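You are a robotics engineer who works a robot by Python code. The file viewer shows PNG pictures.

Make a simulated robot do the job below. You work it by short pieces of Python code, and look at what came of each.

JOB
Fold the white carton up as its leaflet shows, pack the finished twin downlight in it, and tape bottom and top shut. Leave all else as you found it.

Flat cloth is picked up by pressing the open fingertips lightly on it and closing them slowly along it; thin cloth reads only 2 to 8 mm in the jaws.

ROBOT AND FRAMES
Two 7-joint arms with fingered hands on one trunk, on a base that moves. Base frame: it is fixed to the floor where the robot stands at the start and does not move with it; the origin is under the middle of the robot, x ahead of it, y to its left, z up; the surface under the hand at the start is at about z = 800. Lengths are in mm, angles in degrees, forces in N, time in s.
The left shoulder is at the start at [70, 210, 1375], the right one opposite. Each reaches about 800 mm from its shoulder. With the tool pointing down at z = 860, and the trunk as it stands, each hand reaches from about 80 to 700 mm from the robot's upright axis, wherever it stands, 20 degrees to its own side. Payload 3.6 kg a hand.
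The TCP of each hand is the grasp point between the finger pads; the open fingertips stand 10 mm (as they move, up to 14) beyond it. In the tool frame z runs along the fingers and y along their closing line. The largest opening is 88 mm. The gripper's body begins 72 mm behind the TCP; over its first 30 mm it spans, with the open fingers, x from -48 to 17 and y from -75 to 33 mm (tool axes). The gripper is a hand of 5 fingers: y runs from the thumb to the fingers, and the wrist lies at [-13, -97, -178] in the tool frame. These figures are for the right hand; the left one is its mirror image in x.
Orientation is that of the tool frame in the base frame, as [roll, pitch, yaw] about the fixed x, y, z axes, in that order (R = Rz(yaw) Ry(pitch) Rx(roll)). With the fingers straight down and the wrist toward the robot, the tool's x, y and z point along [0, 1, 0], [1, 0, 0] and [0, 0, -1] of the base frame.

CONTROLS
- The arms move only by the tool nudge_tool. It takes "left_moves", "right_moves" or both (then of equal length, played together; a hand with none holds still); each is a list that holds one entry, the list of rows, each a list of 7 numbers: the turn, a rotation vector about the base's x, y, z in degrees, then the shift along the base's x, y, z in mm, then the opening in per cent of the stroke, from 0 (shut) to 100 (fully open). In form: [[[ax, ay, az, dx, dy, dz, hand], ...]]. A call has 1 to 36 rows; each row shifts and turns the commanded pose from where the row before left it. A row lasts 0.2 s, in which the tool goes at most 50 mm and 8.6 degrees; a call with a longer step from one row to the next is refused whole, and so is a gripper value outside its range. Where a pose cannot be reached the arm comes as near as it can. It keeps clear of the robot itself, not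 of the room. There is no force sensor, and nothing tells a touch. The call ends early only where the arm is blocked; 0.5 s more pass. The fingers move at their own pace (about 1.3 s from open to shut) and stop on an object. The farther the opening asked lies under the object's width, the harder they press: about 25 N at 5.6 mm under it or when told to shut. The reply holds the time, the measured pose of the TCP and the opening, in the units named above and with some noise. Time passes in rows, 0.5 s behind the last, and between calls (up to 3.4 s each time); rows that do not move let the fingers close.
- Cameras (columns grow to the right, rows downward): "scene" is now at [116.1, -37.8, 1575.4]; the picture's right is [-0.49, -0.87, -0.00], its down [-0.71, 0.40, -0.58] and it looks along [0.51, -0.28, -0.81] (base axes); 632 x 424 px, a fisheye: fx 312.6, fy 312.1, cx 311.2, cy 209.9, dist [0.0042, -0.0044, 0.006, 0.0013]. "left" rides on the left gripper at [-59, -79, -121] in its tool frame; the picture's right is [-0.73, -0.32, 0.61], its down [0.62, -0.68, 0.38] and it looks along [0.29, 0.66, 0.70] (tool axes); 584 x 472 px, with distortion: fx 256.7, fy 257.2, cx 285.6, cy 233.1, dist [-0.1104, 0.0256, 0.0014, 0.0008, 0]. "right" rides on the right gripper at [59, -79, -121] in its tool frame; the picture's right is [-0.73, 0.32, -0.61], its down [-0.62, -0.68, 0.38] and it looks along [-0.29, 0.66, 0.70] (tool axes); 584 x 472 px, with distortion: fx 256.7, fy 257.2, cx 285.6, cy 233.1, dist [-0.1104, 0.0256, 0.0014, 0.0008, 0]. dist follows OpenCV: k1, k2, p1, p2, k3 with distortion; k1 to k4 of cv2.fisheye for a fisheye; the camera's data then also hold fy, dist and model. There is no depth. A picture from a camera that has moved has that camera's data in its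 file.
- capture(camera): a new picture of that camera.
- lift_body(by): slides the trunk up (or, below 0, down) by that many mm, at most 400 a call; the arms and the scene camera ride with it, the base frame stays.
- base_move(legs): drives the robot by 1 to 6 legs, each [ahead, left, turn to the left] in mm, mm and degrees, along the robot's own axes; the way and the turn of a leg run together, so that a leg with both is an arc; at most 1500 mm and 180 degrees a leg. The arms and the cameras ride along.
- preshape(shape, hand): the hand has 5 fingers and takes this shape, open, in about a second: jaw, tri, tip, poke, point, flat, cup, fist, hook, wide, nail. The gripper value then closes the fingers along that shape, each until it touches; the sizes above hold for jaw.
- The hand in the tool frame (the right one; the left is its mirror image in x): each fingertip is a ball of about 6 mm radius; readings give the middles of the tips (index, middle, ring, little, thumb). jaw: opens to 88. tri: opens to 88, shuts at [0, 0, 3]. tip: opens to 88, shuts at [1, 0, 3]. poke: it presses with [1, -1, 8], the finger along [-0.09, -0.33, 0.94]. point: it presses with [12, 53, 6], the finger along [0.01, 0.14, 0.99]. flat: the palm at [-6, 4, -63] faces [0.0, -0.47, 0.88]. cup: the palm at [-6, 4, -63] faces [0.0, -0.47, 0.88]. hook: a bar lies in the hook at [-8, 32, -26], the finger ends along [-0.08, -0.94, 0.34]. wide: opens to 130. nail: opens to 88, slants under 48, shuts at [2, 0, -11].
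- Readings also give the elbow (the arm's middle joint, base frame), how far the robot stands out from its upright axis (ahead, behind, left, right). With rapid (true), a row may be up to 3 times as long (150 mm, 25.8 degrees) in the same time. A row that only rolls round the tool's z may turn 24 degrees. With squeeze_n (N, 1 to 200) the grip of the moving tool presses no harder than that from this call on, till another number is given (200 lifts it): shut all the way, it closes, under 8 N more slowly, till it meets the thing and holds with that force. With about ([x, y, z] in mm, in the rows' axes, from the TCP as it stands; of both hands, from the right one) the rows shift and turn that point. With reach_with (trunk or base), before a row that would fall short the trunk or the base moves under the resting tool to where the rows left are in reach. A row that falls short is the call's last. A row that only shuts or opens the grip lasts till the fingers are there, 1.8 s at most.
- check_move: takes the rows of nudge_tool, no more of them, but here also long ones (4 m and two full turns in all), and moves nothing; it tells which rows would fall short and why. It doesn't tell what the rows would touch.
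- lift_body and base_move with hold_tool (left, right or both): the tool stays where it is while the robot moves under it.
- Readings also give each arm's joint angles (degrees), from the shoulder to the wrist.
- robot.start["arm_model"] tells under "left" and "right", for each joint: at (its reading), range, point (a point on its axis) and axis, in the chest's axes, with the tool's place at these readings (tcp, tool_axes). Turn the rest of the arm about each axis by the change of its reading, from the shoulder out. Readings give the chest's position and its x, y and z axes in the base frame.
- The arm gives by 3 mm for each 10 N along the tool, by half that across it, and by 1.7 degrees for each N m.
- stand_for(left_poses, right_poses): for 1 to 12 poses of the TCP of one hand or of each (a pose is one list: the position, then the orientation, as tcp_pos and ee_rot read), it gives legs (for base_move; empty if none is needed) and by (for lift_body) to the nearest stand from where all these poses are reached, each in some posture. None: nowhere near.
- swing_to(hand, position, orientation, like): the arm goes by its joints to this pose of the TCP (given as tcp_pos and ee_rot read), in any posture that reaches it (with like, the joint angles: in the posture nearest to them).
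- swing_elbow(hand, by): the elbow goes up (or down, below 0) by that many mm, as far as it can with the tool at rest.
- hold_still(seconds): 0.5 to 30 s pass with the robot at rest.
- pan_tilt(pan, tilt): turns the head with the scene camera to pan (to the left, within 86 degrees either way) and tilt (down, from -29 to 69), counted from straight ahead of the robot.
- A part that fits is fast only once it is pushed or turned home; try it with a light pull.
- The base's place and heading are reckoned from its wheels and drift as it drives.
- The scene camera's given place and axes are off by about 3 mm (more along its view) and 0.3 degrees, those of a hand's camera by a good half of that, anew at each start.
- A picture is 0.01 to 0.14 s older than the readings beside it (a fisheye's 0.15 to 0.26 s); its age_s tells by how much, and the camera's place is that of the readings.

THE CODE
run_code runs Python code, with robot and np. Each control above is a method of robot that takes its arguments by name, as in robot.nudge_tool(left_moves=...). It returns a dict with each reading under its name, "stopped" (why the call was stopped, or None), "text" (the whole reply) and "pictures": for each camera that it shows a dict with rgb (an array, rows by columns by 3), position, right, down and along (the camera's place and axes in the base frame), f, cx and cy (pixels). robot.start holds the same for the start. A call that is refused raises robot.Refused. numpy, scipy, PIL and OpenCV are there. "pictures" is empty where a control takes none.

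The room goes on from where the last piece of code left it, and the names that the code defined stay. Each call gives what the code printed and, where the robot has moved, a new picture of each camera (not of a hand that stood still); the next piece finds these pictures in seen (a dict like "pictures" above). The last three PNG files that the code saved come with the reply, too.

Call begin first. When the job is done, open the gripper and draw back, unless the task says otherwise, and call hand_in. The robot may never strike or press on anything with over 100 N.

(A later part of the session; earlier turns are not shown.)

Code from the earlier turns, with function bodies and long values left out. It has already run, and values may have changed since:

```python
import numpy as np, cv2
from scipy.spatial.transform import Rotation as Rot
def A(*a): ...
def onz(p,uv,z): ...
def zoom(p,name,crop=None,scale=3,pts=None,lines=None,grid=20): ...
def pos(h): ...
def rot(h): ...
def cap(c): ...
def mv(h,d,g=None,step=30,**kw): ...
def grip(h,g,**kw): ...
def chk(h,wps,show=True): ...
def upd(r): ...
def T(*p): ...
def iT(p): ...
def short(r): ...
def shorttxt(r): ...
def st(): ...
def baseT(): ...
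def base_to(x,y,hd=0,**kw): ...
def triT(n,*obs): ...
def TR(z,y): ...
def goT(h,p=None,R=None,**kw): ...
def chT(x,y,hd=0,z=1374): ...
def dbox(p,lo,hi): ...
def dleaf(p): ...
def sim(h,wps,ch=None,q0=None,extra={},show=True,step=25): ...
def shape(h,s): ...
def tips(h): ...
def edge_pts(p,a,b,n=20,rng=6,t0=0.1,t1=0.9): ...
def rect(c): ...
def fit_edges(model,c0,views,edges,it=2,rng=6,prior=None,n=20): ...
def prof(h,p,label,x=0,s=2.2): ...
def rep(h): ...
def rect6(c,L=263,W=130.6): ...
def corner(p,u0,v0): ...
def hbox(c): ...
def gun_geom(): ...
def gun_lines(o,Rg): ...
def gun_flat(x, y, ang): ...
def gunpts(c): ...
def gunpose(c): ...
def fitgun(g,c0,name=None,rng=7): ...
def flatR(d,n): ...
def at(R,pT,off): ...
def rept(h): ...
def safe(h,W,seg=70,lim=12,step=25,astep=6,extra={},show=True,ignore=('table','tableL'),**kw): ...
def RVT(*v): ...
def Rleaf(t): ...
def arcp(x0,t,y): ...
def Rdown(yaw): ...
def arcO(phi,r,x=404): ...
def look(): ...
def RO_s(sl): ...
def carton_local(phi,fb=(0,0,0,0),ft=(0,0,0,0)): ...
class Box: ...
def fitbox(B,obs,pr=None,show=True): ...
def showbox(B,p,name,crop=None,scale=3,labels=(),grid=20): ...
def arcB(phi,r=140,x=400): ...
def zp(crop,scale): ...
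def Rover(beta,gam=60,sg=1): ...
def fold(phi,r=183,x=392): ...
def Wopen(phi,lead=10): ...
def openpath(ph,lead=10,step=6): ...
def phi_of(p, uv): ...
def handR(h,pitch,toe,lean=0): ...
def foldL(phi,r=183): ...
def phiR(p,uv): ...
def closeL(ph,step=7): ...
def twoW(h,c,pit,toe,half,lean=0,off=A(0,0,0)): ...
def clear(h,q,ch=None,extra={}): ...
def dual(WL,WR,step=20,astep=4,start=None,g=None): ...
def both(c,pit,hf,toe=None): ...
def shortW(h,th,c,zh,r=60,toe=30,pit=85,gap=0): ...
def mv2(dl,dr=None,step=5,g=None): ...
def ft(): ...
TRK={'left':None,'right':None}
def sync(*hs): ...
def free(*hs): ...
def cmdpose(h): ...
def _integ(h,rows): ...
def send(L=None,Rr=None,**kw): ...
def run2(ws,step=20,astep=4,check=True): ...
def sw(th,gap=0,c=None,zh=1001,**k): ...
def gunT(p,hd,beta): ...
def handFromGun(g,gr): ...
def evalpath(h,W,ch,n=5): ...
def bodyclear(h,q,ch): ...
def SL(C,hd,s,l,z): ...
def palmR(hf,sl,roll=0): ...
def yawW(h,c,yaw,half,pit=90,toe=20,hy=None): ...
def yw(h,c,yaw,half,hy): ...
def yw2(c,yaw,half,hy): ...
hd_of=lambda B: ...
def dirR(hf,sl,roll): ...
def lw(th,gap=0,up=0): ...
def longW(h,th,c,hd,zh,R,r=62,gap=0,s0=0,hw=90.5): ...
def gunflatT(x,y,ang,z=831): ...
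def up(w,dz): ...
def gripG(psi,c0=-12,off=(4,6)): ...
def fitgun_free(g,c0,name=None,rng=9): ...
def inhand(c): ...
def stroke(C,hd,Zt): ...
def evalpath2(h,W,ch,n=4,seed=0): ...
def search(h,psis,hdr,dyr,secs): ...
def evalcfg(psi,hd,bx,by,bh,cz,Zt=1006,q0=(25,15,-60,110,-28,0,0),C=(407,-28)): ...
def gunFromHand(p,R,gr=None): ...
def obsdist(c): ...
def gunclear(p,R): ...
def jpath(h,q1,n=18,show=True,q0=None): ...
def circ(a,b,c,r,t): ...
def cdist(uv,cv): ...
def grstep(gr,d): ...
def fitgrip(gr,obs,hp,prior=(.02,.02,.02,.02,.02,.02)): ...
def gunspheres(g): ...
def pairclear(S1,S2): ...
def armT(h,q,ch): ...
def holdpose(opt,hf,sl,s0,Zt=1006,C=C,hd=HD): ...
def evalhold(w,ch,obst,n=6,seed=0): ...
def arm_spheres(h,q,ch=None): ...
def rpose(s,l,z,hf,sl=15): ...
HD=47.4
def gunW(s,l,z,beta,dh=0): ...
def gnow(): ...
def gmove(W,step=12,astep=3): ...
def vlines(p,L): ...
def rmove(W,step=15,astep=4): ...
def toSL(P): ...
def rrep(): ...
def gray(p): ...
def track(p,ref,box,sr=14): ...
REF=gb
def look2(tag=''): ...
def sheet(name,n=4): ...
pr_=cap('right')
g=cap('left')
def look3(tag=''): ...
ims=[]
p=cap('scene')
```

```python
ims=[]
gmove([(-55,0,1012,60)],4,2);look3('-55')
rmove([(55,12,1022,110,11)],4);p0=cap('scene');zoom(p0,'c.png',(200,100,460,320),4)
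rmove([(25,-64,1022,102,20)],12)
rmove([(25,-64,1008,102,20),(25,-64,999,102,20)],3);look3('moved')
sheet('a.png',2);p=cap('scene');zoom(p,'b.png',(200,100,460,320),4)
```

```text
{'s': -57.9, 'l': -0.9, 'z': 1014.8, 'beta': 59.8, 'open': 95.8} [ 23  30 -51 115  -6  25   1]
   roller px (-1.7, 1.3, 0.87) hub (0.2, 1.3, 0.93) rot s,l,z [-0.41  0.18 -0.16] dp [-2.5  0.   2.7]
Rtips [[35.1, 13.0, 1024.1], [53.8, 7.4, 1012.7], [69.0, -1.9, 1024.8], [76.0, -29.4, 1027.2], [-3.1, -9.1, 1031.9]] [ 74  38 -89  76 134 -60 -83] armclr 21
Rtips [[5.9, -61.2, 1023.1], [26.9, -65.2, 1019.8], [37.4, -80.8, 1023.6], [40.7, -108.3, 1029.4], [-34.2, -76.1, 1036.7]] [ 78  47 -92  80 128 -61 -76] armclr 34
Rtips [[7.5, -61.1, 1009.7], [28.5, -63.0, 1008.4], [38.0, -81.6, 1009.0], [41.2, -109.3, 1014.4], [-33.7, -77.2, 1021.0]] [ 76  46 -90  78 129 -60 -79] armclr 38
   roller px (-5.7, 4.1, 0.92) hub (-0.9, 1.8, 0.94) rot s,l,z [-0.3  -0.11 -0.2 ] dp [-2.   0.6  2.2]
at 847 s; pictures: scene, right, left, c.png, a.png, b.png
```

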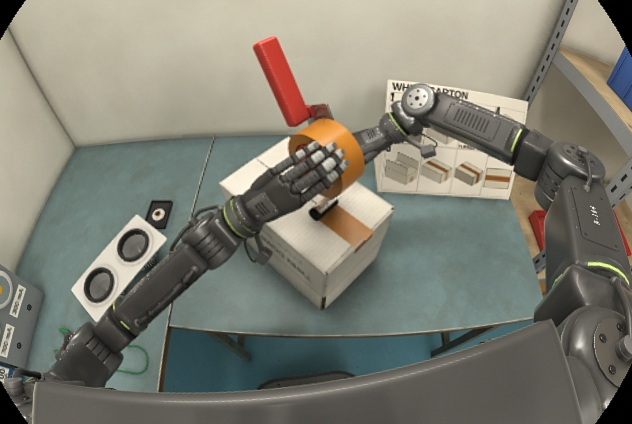

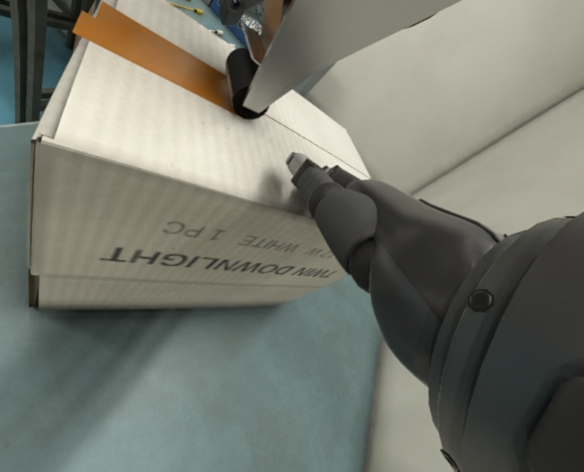

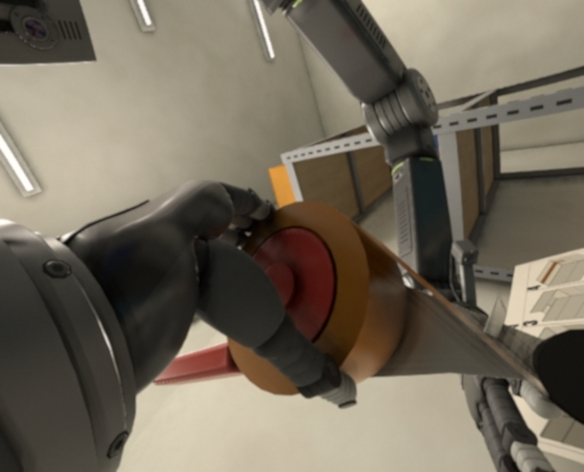

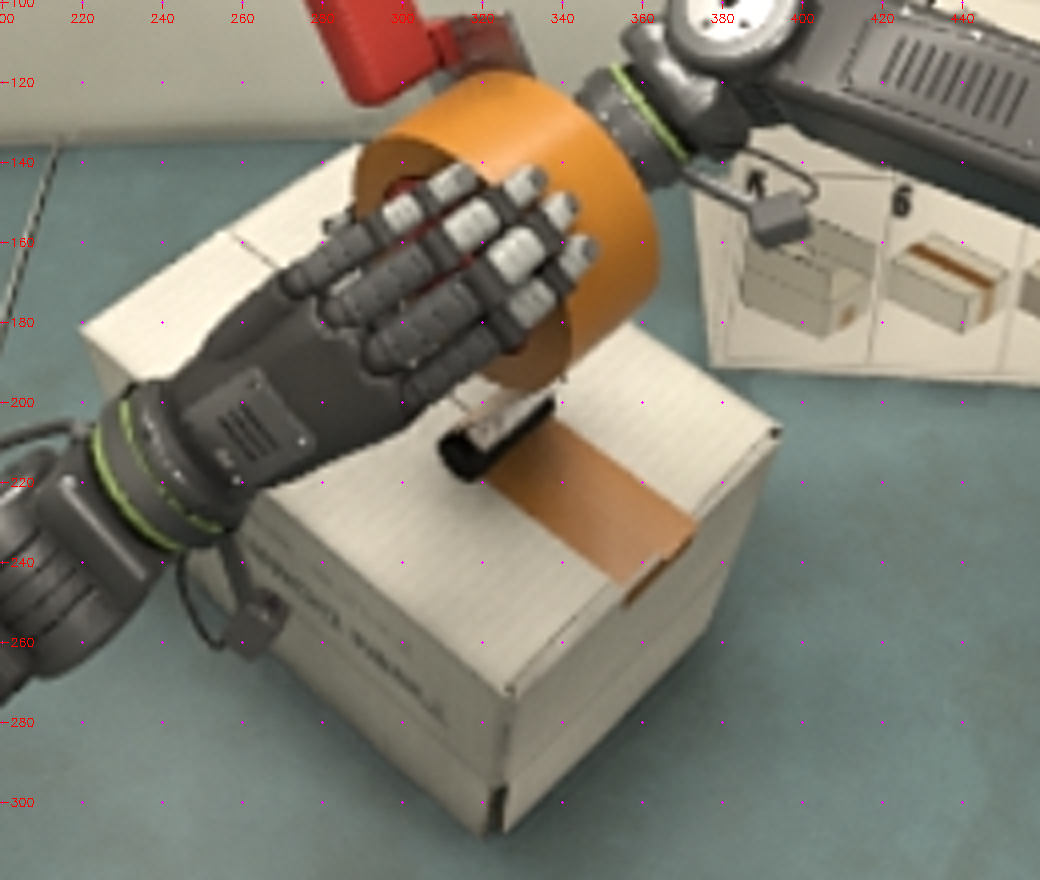

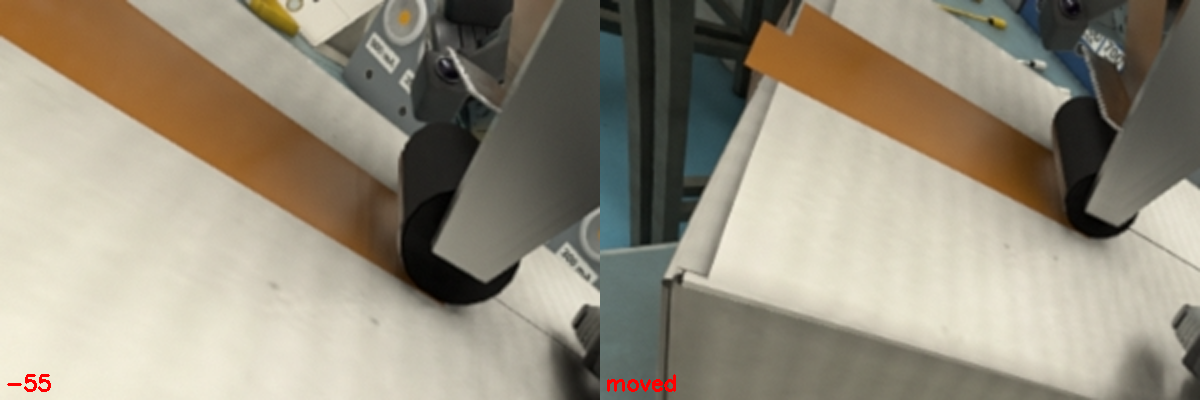

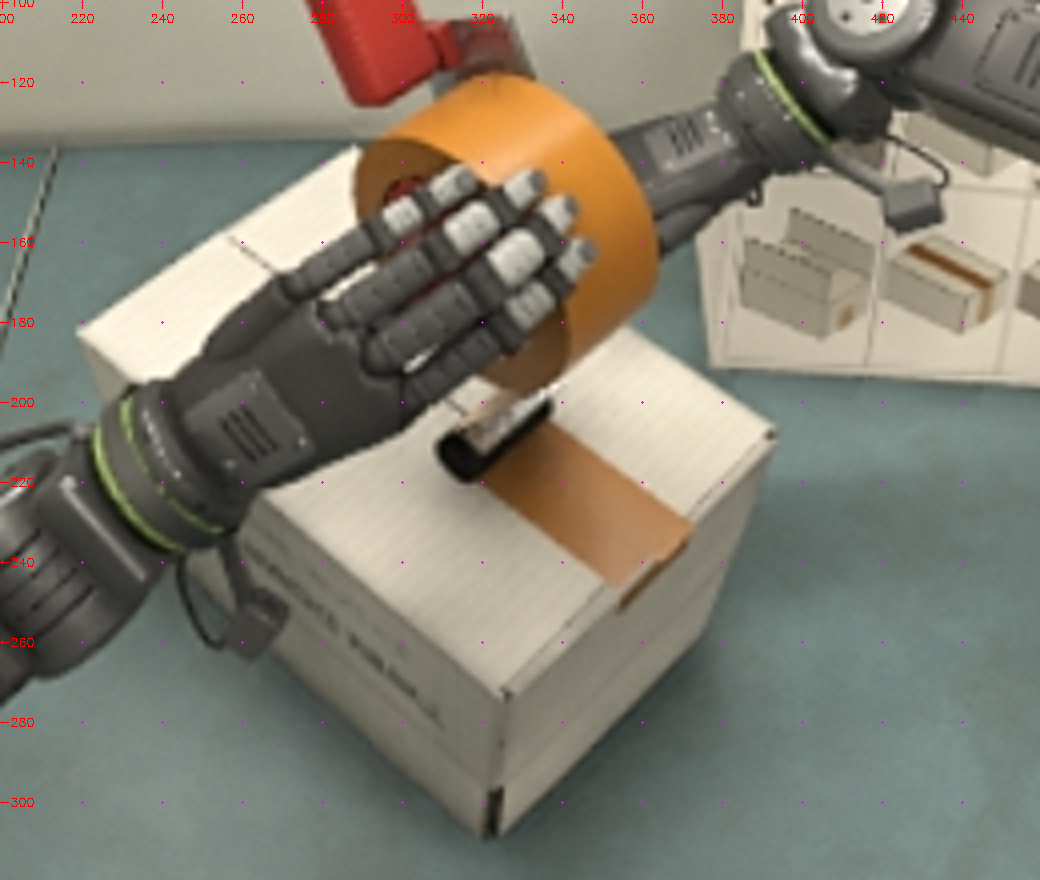

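```python
Wp=[gunW(*w) for w in[(0,0,1012,55),(125,0,1012,40),(153,0,1000,35),(153,0,945,32),(153,0,945,65)]]
sim('left',Wp);r=chk('left',[(T(*w[0]),w[1]) for w in Wp],show=False);print(shorttxt(r) or 'ok')
def look3(tag=''):
    g=cap('left');r=cap('right');ims.append(zoom(r,None,(60,0,420,240),1.6,grid=0));cv2.putText(ims[-1],tag,(5,370),0,0.7,(255,0,0),2)
    e=Rot.from_matrix(rot('left')@TRK['left'][1].T).as_rotvec(degrees=True);a=np.radians(HD);e=iT(e);e=A(e[:2]@A(np.cos(a),np.sin(a)),e[:2]@A(-np.sin(a),np.cos(a)),e[2])
    print('   roller px',track(g,REF,(525,325,566,392),20),'hub',track(g,REF,(290,215,345,300)),'rot s,l,z',e.round(2),'dp',toSL(iT(pos('left')))[0]-toSL(iT(TRK['left'][0]))[0]);return g
ims=[]
gmove([(0,0,1012,55)],5,2);look3('0')
gmove([(60,0,1012,48)],5,2);look3('60')
gmove([(120,0,1012,41)],5,2);look3('120')
sheet('a.png',2);p=cap('scene');zoom(p,'b.png',(200,100,460,320),4);rrep()
```

```text
[ 406  -11 1132] q [ 26  32 -47 105  -1  33   6] err 0.0 m 32 elb [  82  325 1027] clr (12, 'carton', 'cam')
[ 511  104 1126] q [ 37  31 -45  77   8  50  22] err 0.0 m 31 elb [ 126  328 1056] clr (8, 'carton', 'hand')
[ 537  132 1110] q [ 40  28 -45  66   9  56  26] err 0.0 m 25 elb [ 142  318 1061] clr (13, 'carton', 'cam')
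[ 541  136 1052] q [ 40  23 -47  51   9  66  26] err 0.0 m 15 elb [ 152  291 1051] clr (18, 'carton', 'cam')
[ 495   87 1065] q [ 40  29 -50  67  -5  64   7] err 0.0 m 14 elb [ 137  321 1059] clr (-14, 'carton', 'hand')
ok
{'s': -0.9, 'l': -1.0, 'z': 1015.9, 'beta': 54.8, 'open': 95.8} [ 26  32 -47 107  -1  33   6]
   roller px (-1.7, -3.7, 0.88) hub (0.7, 2.0, 0.9) rot s,l,z [-0.4   0.2   0.12] dp [-0.5 -0.2  3.8]
{'s': 57.8, 'l': 1.0, 'z': 1015.8, 'beta': 47.4, 'open': 95.8} [ 30  33 -44  95   4  40  13]
   roller px (-5.8, 0.2, 0.91) hub (0.2, 2.0, 0.91) rot s,l,z [0.08 0.58 0.31] dp [-1.   0.9  3.6]
{'s': 117.0, 'l': 1.3, 'z': 1014.2, 'beta': 40.3, 'open': 95.8} [ 36  32 -44  80   7  49  22]
   roller px (-4.1, -5.0, 0.94) hub (0.4, 1.7, 0.92) rot s,l,z [-0.07  0.69  0.13] dp [-1.6  1.5  1.7]
Rtips [[7.6, -58.6, 1011.6], [26.3, -63.5, 1006.0], [38.5, -80.4, 1008.6], [40.5, -107.3, 1015.5], [-34.5, -75.2, 1021.7]] [ 75  46 -90  78 129 -60 -79] armclr 76
at 858 s; pictures: scene, left, a.png, b.png
```

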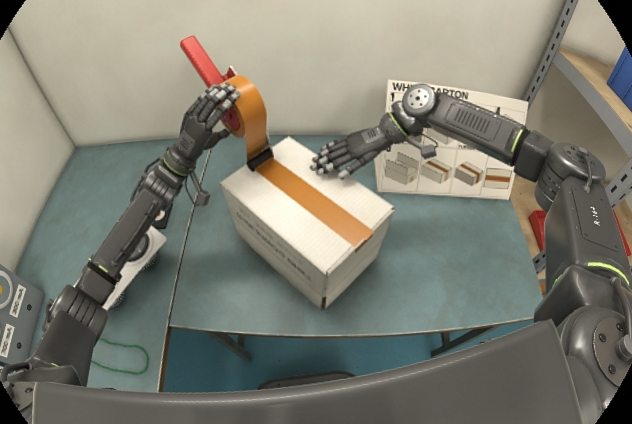

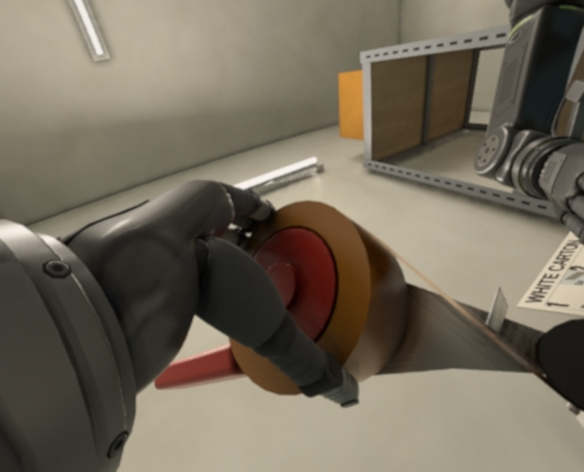

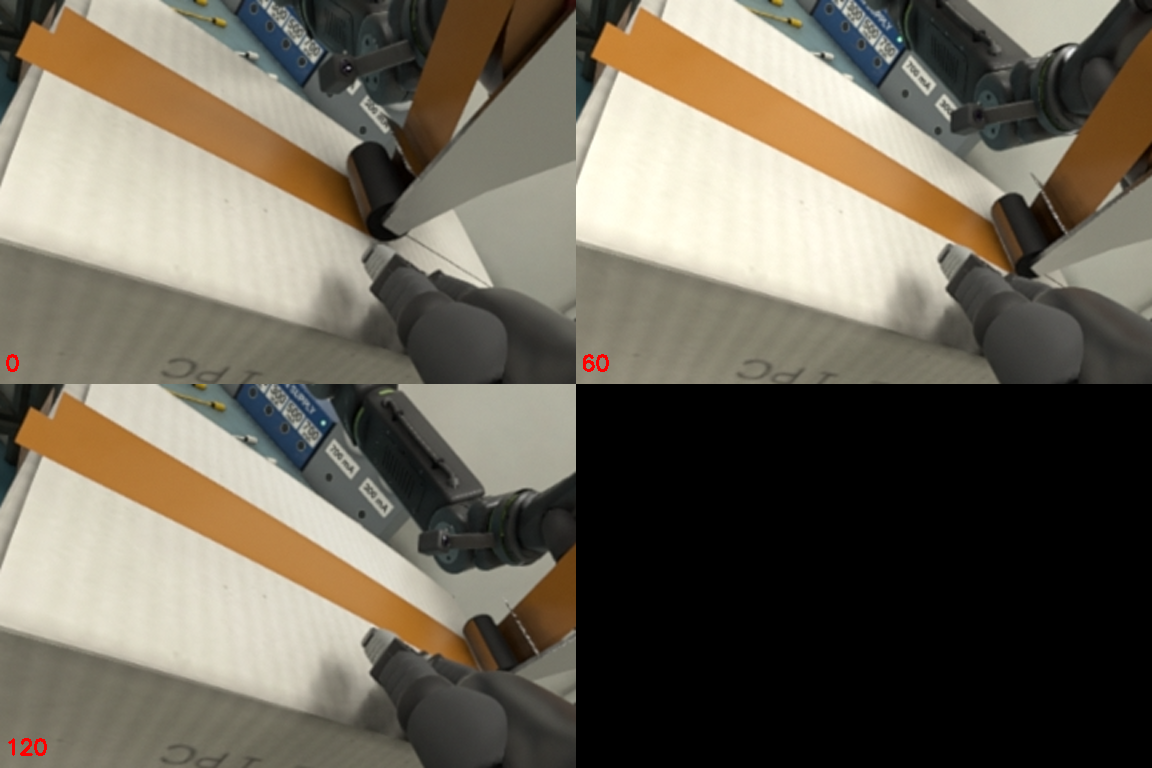

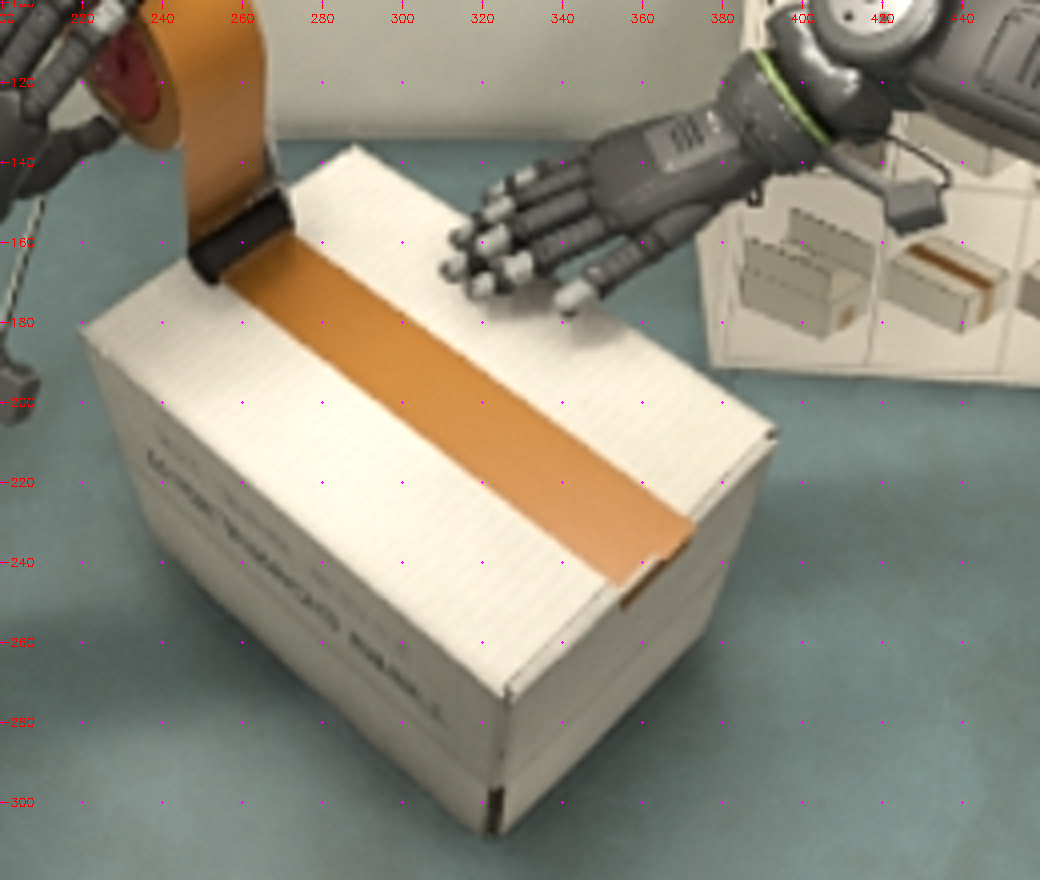

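```python
rmove([(25,-64,995,102,20)],2)
def look4(tag=''):
    g=cap('left');ims.append(zoom(g,None,(384,172,584,432),2,grid=0));cv2.putText(ims[-1],tag,(5,20),0,0.7,(0,255,255),2)
    e=Rot.from_matrix(rot('left')@TRK['left'][1].T).as_rotvec(degrees=True);a=np.radians(HD);e=iT(e);e=A(e[:2]@A(np.cos(a),np.sin(a)),e[:2]@A(-np.sin(a),np.cos(a)),e[2])
    print('   roller px',track(g,REF,(525,325,566,392),25),'hub',track(g,REF,(290,215,345,300)),'rot s,l,z',e.round(2),'dp',toSL(iT(pos('left')))[0]-toSL(iT(TRK['left'][0]))[0]);return g
ims=[]
gmove([(136,0,1012,35),(142,0,1009.5,31,-.5)],3,2);look4('corner')
gmove([(145,0,1004,27,-1),(145.5,0,997,25,-1.2)],3,2);look4('997')
gmove([(145,0,975,25,-1.2)],3,2);look4('975')
sheet('a.png',3);p=cap('scene');zoom(p,'b.png',(170,70,430,290),4);rrep()
```

```text
Rtips [[7.5, -59.1, 1011.1], [27.3, -63.4, 1006.7], [37.7, -80.9, 1009.6], [40.3, -107.8, 1015.0], [-34.7, -75.8, 1020.9]] [ 75  46 -90  78 130 -60 -80] armclr 76
{'s': 138.8, 'l': 0.7, 'z': 1012.8, 'beta': 30.1, 'open': 95.0} [ 38  29 -44  71  11  51  29]
   roller px (-1.9, -11.6, 0.91) hub (1.3, 1.6, 0.92) rot s,l,z [0.07 0.94 0.03] dp [-1.4  0.5  2.4]
{'s': 139.9, 'l': 1.0, 'z': 1006.6, 'beta': 22.6, 'open': 96.6} [ 38  27 -43  66  14  53  33]
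   roller px (-25.0, 25.0, 0.48) hub (2.0, -2.3, 0.92) rot s,l,z [-0.08  2.45  0.09] dp [-1.4  1.3  6.6]
{'s': 141.1, 'l': -0.6, 'z': 978.3, 'beta': 24.5, 'open': 31.8} [ 38  25 -44  61  12  58  31]
   roller px (-25.0, -18.6, 0.27) hub (2.2, 14.0, 0.48) rot s,l,z [0.03 0.55 0.09] dp [-3.  -0.5  2.6]
Rtips [[8.5, -59.2, 1011.3], [26.2, -63.7, 1007.2], [38.5, -80.8, 1009.4], [41.4, -108.0, 1015.1], [-33.7, -76.0, 1021.0]] [ 75  46 -90  78 130 -60 -80] armclr 100
at 869 s; pictures: scene, left, a.png, b.png
```

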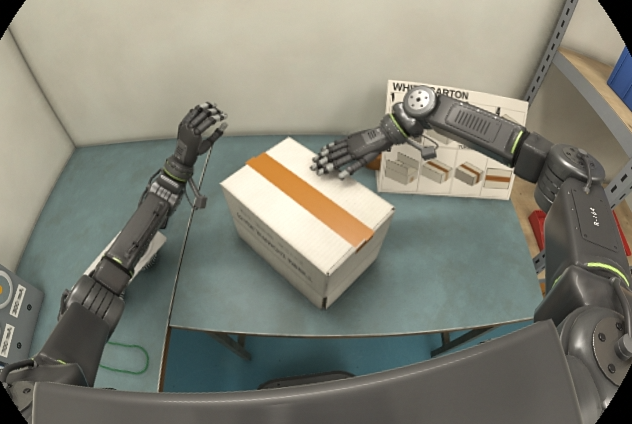

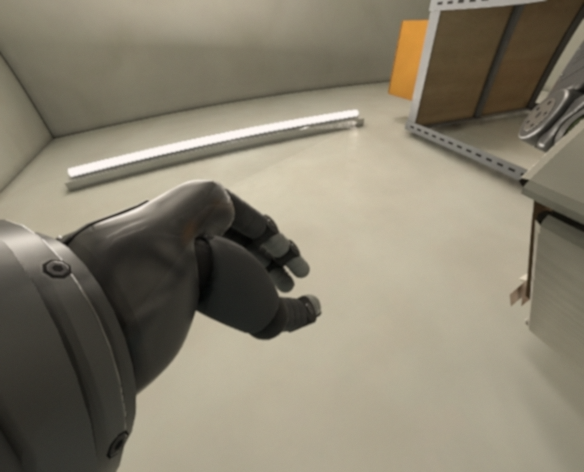

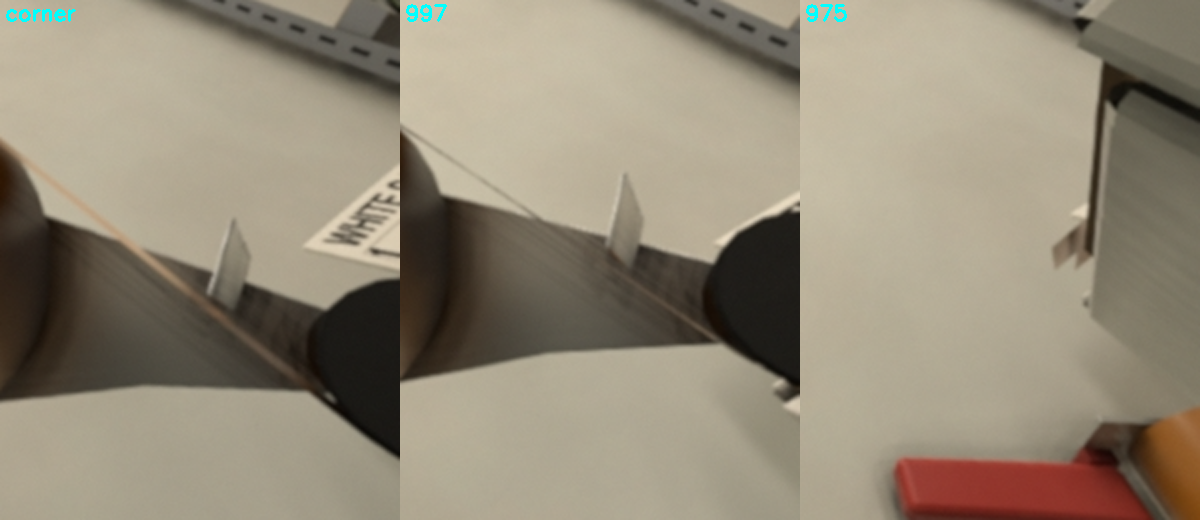

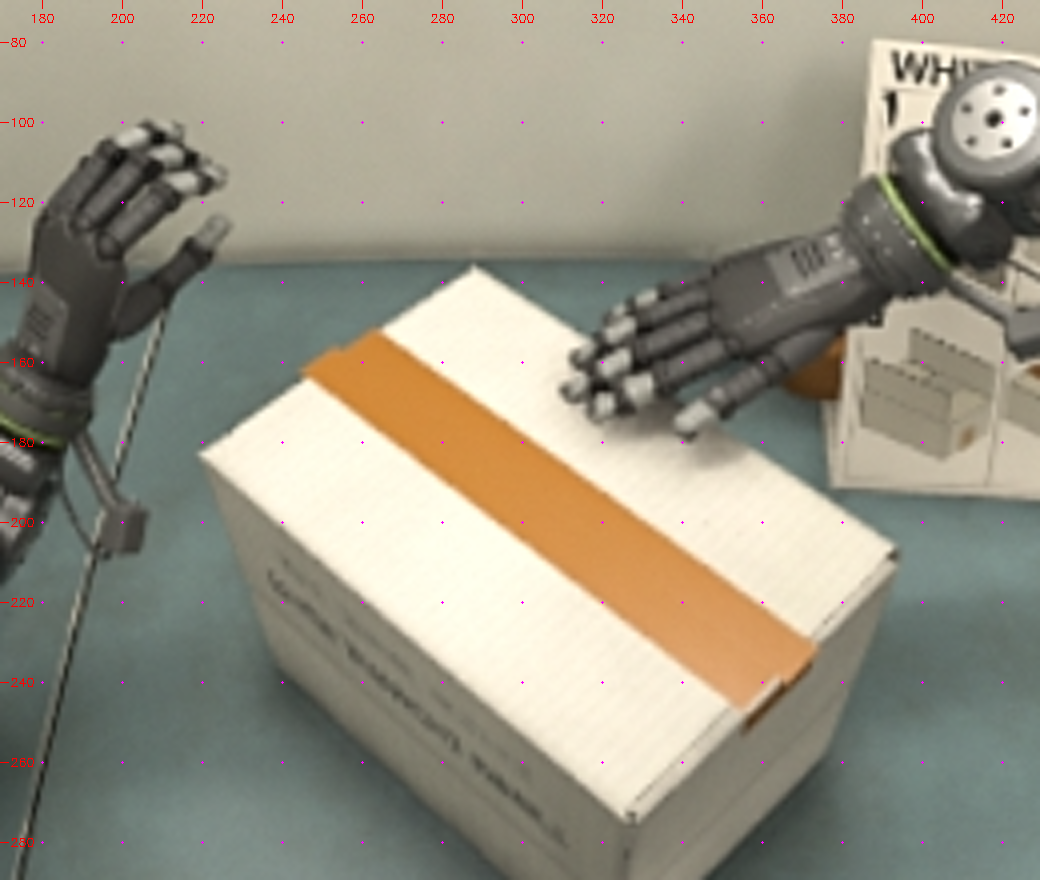

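```python
grip('left',100)
rmove([(25,-64,1030,102,20),(0,-110,1110,90,20)],10)
free()
p=cap('scene');pr_=cap('right');g=cap('left')
zoom(p,'a.png',(260,60,540,260),4);zoom(g,'b.png',(400,130,584,400),3)
```

```text
Rtips [[-14.9, -101.8, 1115.1], [3.0, -110.1, 1109.0], [9.9, -129.0, 1113.1], [7.4, -156.2, 1119.2], [-59.2, -109.3, 1127.6]] [ 88  59 -90  91 126 -62 -60] armclr 171
at 874 s; pictures: scene, right, left, a.png, b.png
```

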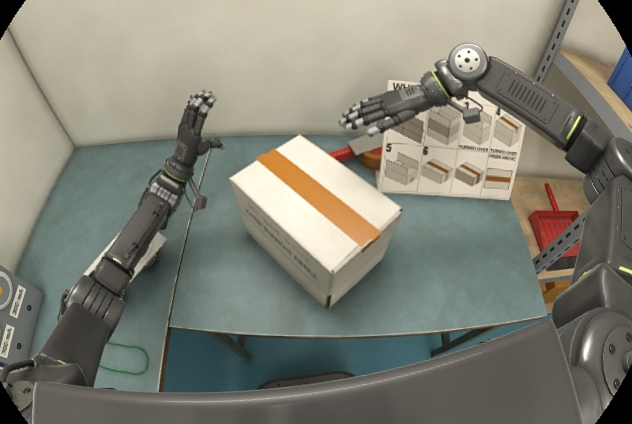

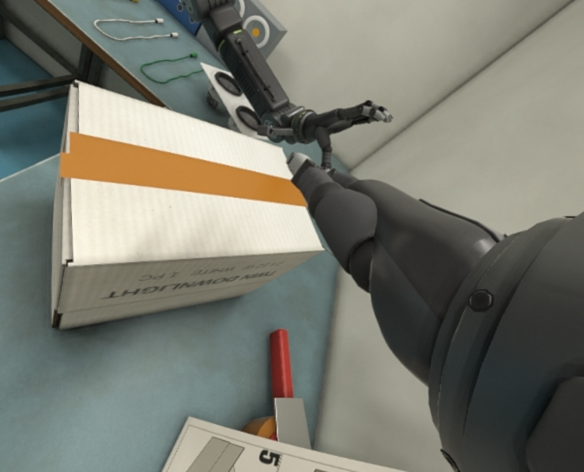

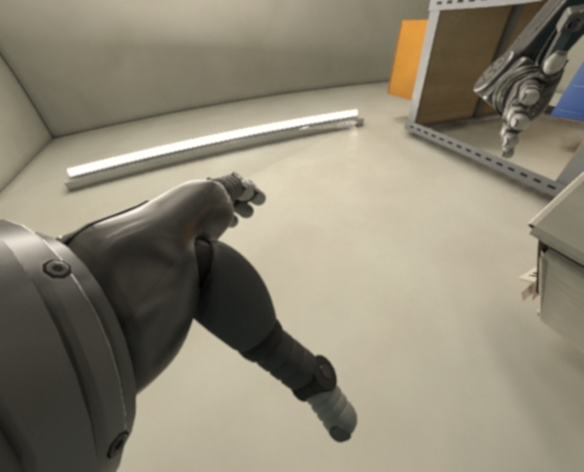

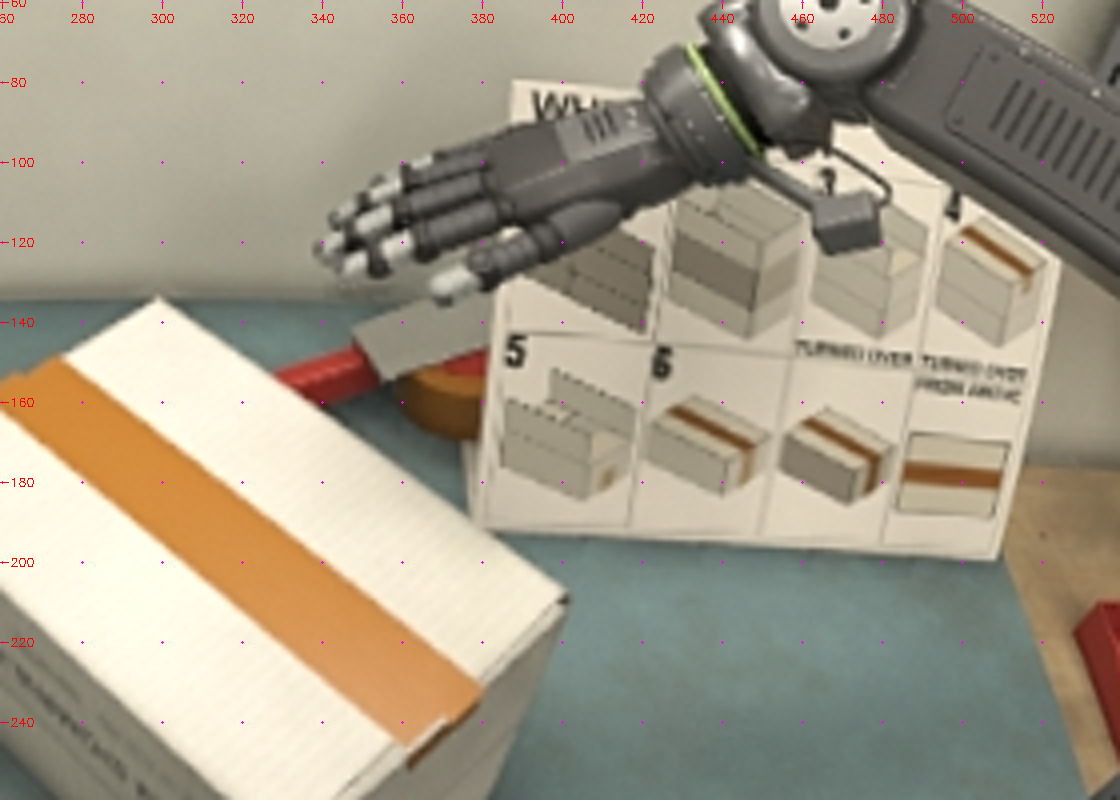

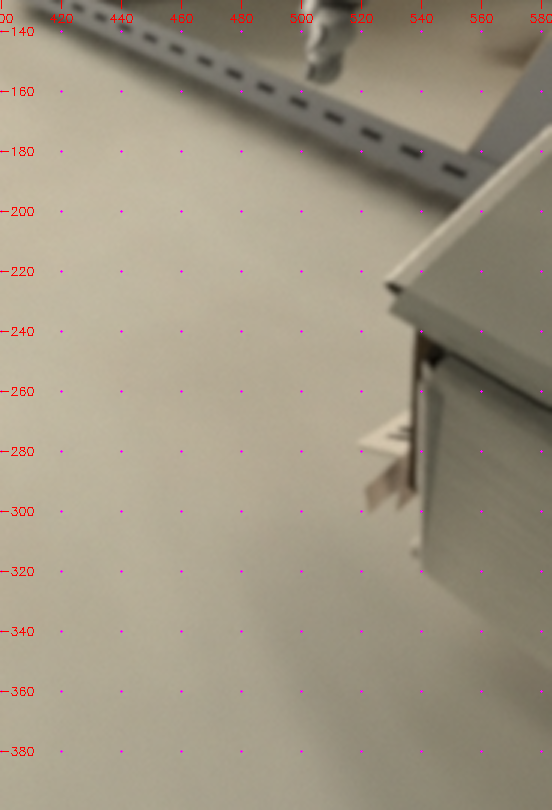

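```python
mv('left',T(-40,60,40),step=20)
upd(robot.lift_body(by=120.));st()
mv('right',T(-60,-60,10),step=25)
p=cap('scene');pr_=cap('right')
zoom(p,'a.png',(280,110,440,230),6);zoom(pr_,'b.png',None,2)
```

```text
left T [ 502.6  197.5 1237.2] z [ 0.77 -0.64  0.03] y [-0.1  -0.08  0.99] open 129.8 wide q [ 33  39 -41  76  17  54  34] elbT [  93.  361. 1183.]
right T [ 483.7 -183.4 1201. ] z [-0.    0.14 -0.99] y [-0.    0.99  0.14] open 0.1 flat q [ 89  59 -92  91 128 -61 -60] elbT [ 253. -473. 1375.]
baseT [-66.53 -61.74] hd 9.0 chest z 1380.4 t 878.7
at 880 s; pictures: scene, right, left, a.png, b.png
```

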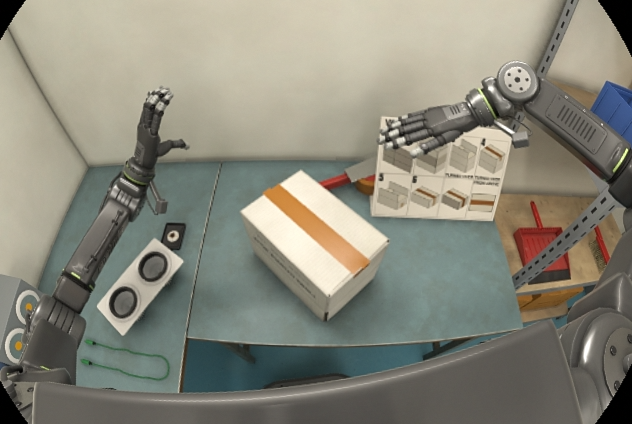

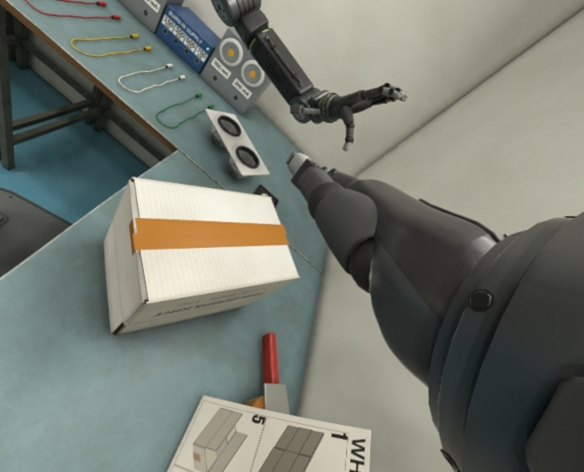

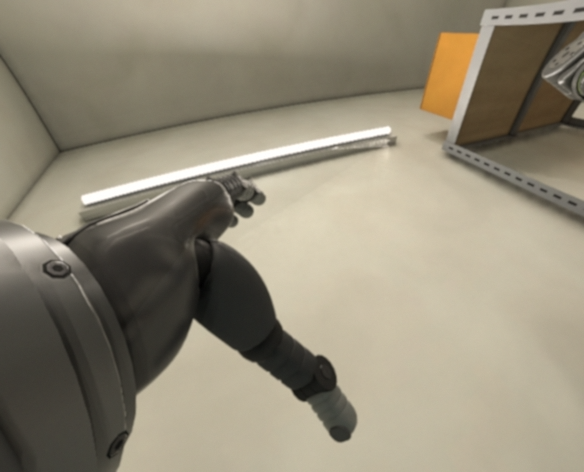

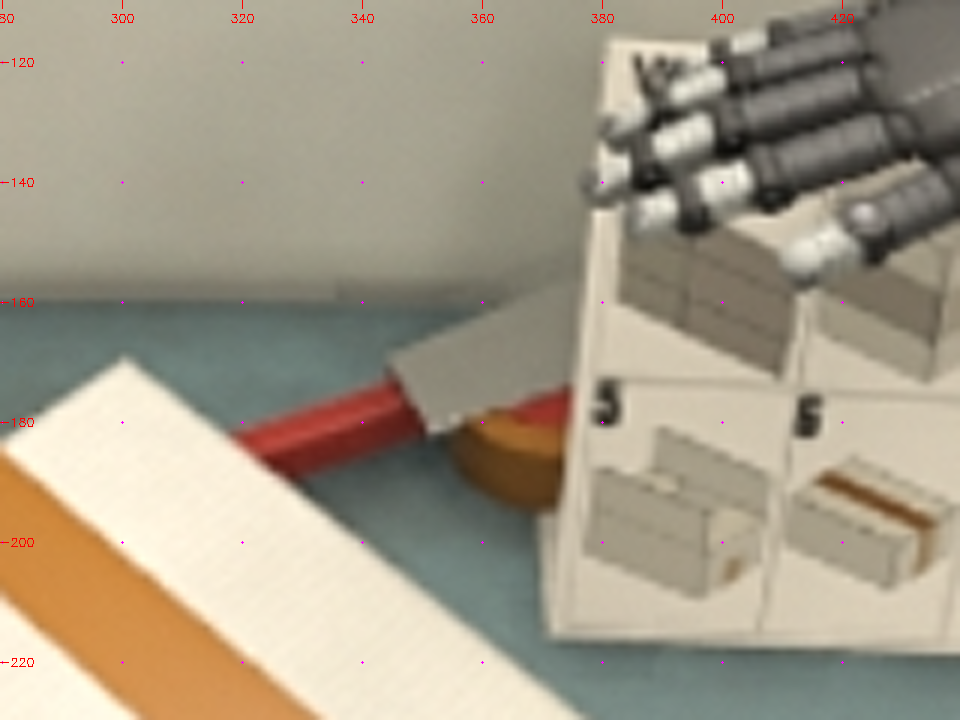

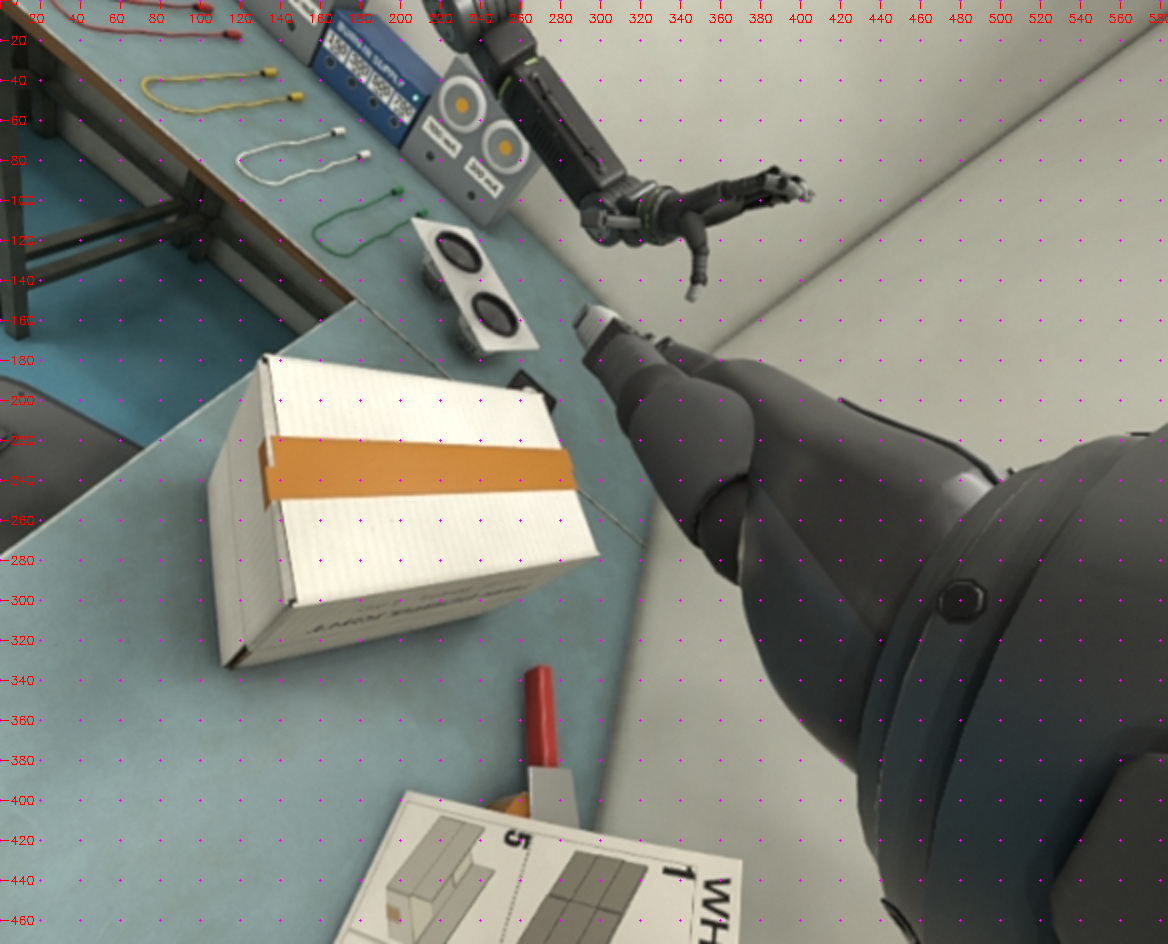

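```python
import inspect
import types
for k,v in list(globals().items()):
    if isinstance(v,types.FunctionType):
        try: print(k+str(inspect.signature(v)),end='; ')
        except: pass
print()
st()
p=cap('scene'); pr_=cap('right'); pl_=cap('left')
from PIL import Image
def sv(p,name,s=2):
    im=Image.fromarray(p['rgb']); im=im.resize((im.width*s,im.height*s),Image.LANCZOS); im.save(name)
sv(p,'a.png');sv(pr_,'b.png');sv(pl_,'c.png')
```

```text
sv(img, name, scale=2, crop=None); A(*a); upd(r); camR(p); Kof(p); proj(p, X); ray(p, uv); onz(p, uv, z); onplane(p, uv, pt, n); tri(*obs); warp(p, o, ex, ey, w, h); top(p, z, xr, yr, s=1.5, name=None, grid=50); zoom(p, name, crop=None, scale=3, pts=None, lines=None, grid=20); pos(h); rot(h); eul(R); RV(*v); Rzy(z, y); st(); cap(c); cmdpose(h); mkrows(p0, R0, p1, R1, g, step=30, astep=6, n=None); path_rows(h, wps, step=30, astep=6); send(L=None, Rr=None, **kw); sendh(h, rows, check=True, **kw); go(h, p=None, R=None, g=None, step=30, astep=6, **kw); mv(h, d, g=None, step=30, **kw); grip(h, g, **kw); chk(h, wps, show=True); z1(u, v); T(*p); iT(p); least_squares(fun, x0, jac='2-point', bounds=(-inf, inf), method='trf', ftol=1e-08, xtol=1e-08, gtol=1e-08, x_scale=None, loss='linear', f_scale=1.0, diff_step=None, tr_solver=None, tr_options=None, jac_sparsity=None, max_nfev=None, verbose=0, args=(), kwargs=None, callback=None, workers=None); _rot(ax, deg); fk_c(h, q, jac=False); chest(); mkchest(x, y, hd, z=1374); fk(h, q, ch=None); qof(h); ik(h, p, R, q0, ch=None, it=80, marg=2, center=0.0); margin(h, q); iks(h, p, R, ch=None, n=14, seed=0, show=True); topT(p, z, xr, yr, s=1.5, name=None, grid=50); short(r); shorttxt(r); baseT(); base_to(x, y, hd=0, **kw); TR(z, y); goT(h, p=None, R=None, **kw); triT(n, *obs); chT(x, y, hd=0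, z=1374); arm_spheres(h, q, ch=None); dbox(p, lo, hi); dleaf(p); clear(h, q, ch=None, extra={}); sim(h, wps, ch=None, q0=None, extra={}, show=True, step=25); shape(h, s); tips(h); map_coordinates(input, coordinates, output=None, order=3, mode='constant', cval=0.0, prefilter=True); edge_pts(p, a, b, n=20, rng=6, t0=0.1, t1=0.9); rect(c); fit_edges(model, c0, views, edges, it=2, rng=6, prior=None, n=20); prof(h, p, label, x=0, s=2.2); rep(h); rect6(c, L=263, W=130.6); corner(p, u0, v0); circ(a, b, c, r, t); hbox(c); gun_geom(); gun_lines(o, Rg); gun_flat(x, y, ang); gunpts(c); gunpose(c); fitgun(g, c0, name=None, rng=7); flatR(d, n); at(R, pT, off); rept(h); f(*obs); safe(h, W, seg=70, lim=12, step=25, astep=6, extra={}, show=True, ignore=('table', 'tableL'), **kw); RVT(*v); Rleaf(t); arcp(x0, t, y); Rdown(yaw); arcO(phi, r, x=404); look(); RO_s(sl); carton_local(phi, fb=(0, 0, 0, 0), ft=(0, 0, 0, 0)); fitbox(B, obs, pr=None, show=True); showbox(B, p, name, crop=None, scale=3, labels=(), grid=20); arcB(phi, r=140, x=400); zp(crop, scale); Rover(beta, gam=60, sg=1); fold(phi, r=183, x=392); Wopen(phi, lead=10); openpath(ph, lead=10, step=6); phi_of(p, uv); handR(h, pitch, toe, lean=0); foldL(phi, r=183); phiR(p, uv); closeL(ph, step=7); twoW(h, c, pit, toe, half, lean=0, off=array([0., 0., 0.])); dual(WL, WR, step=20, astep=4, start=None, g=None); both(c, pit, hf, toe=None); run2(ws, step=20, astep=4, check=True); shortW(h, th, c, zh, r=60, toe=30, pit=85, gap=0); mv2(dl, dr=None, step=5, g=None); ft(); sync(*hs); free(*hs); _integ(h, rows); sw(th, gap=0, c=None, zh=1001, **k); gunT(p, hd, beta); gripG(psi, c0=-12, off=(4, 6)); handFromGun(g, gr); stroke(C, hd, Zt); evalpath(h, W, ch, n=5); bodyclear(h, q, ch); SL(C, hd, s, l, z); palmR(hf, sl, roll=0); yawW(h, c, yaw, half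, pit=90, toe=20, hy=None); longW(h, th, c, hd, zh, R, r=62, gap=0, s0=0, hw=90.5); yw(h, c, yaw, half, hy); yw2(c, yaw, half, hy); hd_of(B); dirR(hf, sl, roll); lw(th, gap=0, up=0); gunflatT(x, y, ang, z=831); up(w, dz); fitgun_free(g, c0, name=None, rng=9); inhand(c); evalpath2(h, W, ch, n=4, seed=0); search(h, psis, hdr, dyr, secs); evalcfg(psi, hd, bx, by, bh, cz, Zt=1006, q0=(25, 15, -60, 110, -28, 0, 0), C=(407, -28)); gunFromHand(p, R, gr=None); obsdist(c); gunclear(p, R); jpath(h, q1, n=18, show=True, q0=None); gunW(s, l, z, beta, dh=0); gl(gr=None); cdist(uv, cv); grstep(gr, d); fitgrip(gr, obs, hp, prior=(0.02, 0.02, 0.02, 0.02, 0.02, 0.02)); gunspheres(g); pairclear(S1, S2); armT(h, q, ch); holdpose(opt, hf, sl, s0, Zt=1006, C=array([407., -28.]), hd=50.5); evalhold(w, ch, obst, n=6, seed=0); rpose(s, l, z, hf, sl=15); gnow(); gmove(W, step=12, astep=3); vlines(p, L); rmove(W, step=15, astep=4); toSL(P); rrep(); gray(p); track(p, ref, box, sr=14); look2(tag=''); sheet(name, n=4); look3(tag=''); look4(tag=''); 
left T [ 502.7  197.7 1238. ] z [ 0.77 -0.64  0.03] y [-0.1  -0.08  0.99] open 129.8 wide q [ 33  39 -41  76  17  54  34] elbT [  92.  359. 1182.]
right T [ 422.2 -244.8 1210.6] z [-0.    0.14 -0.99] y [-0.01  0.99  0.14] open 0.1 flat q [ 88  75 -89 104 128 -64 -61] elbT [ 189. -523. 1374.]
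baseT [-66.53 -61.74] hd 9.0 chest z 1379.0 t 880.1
at 880 s; pictures: a.png, b.png, c.png
```

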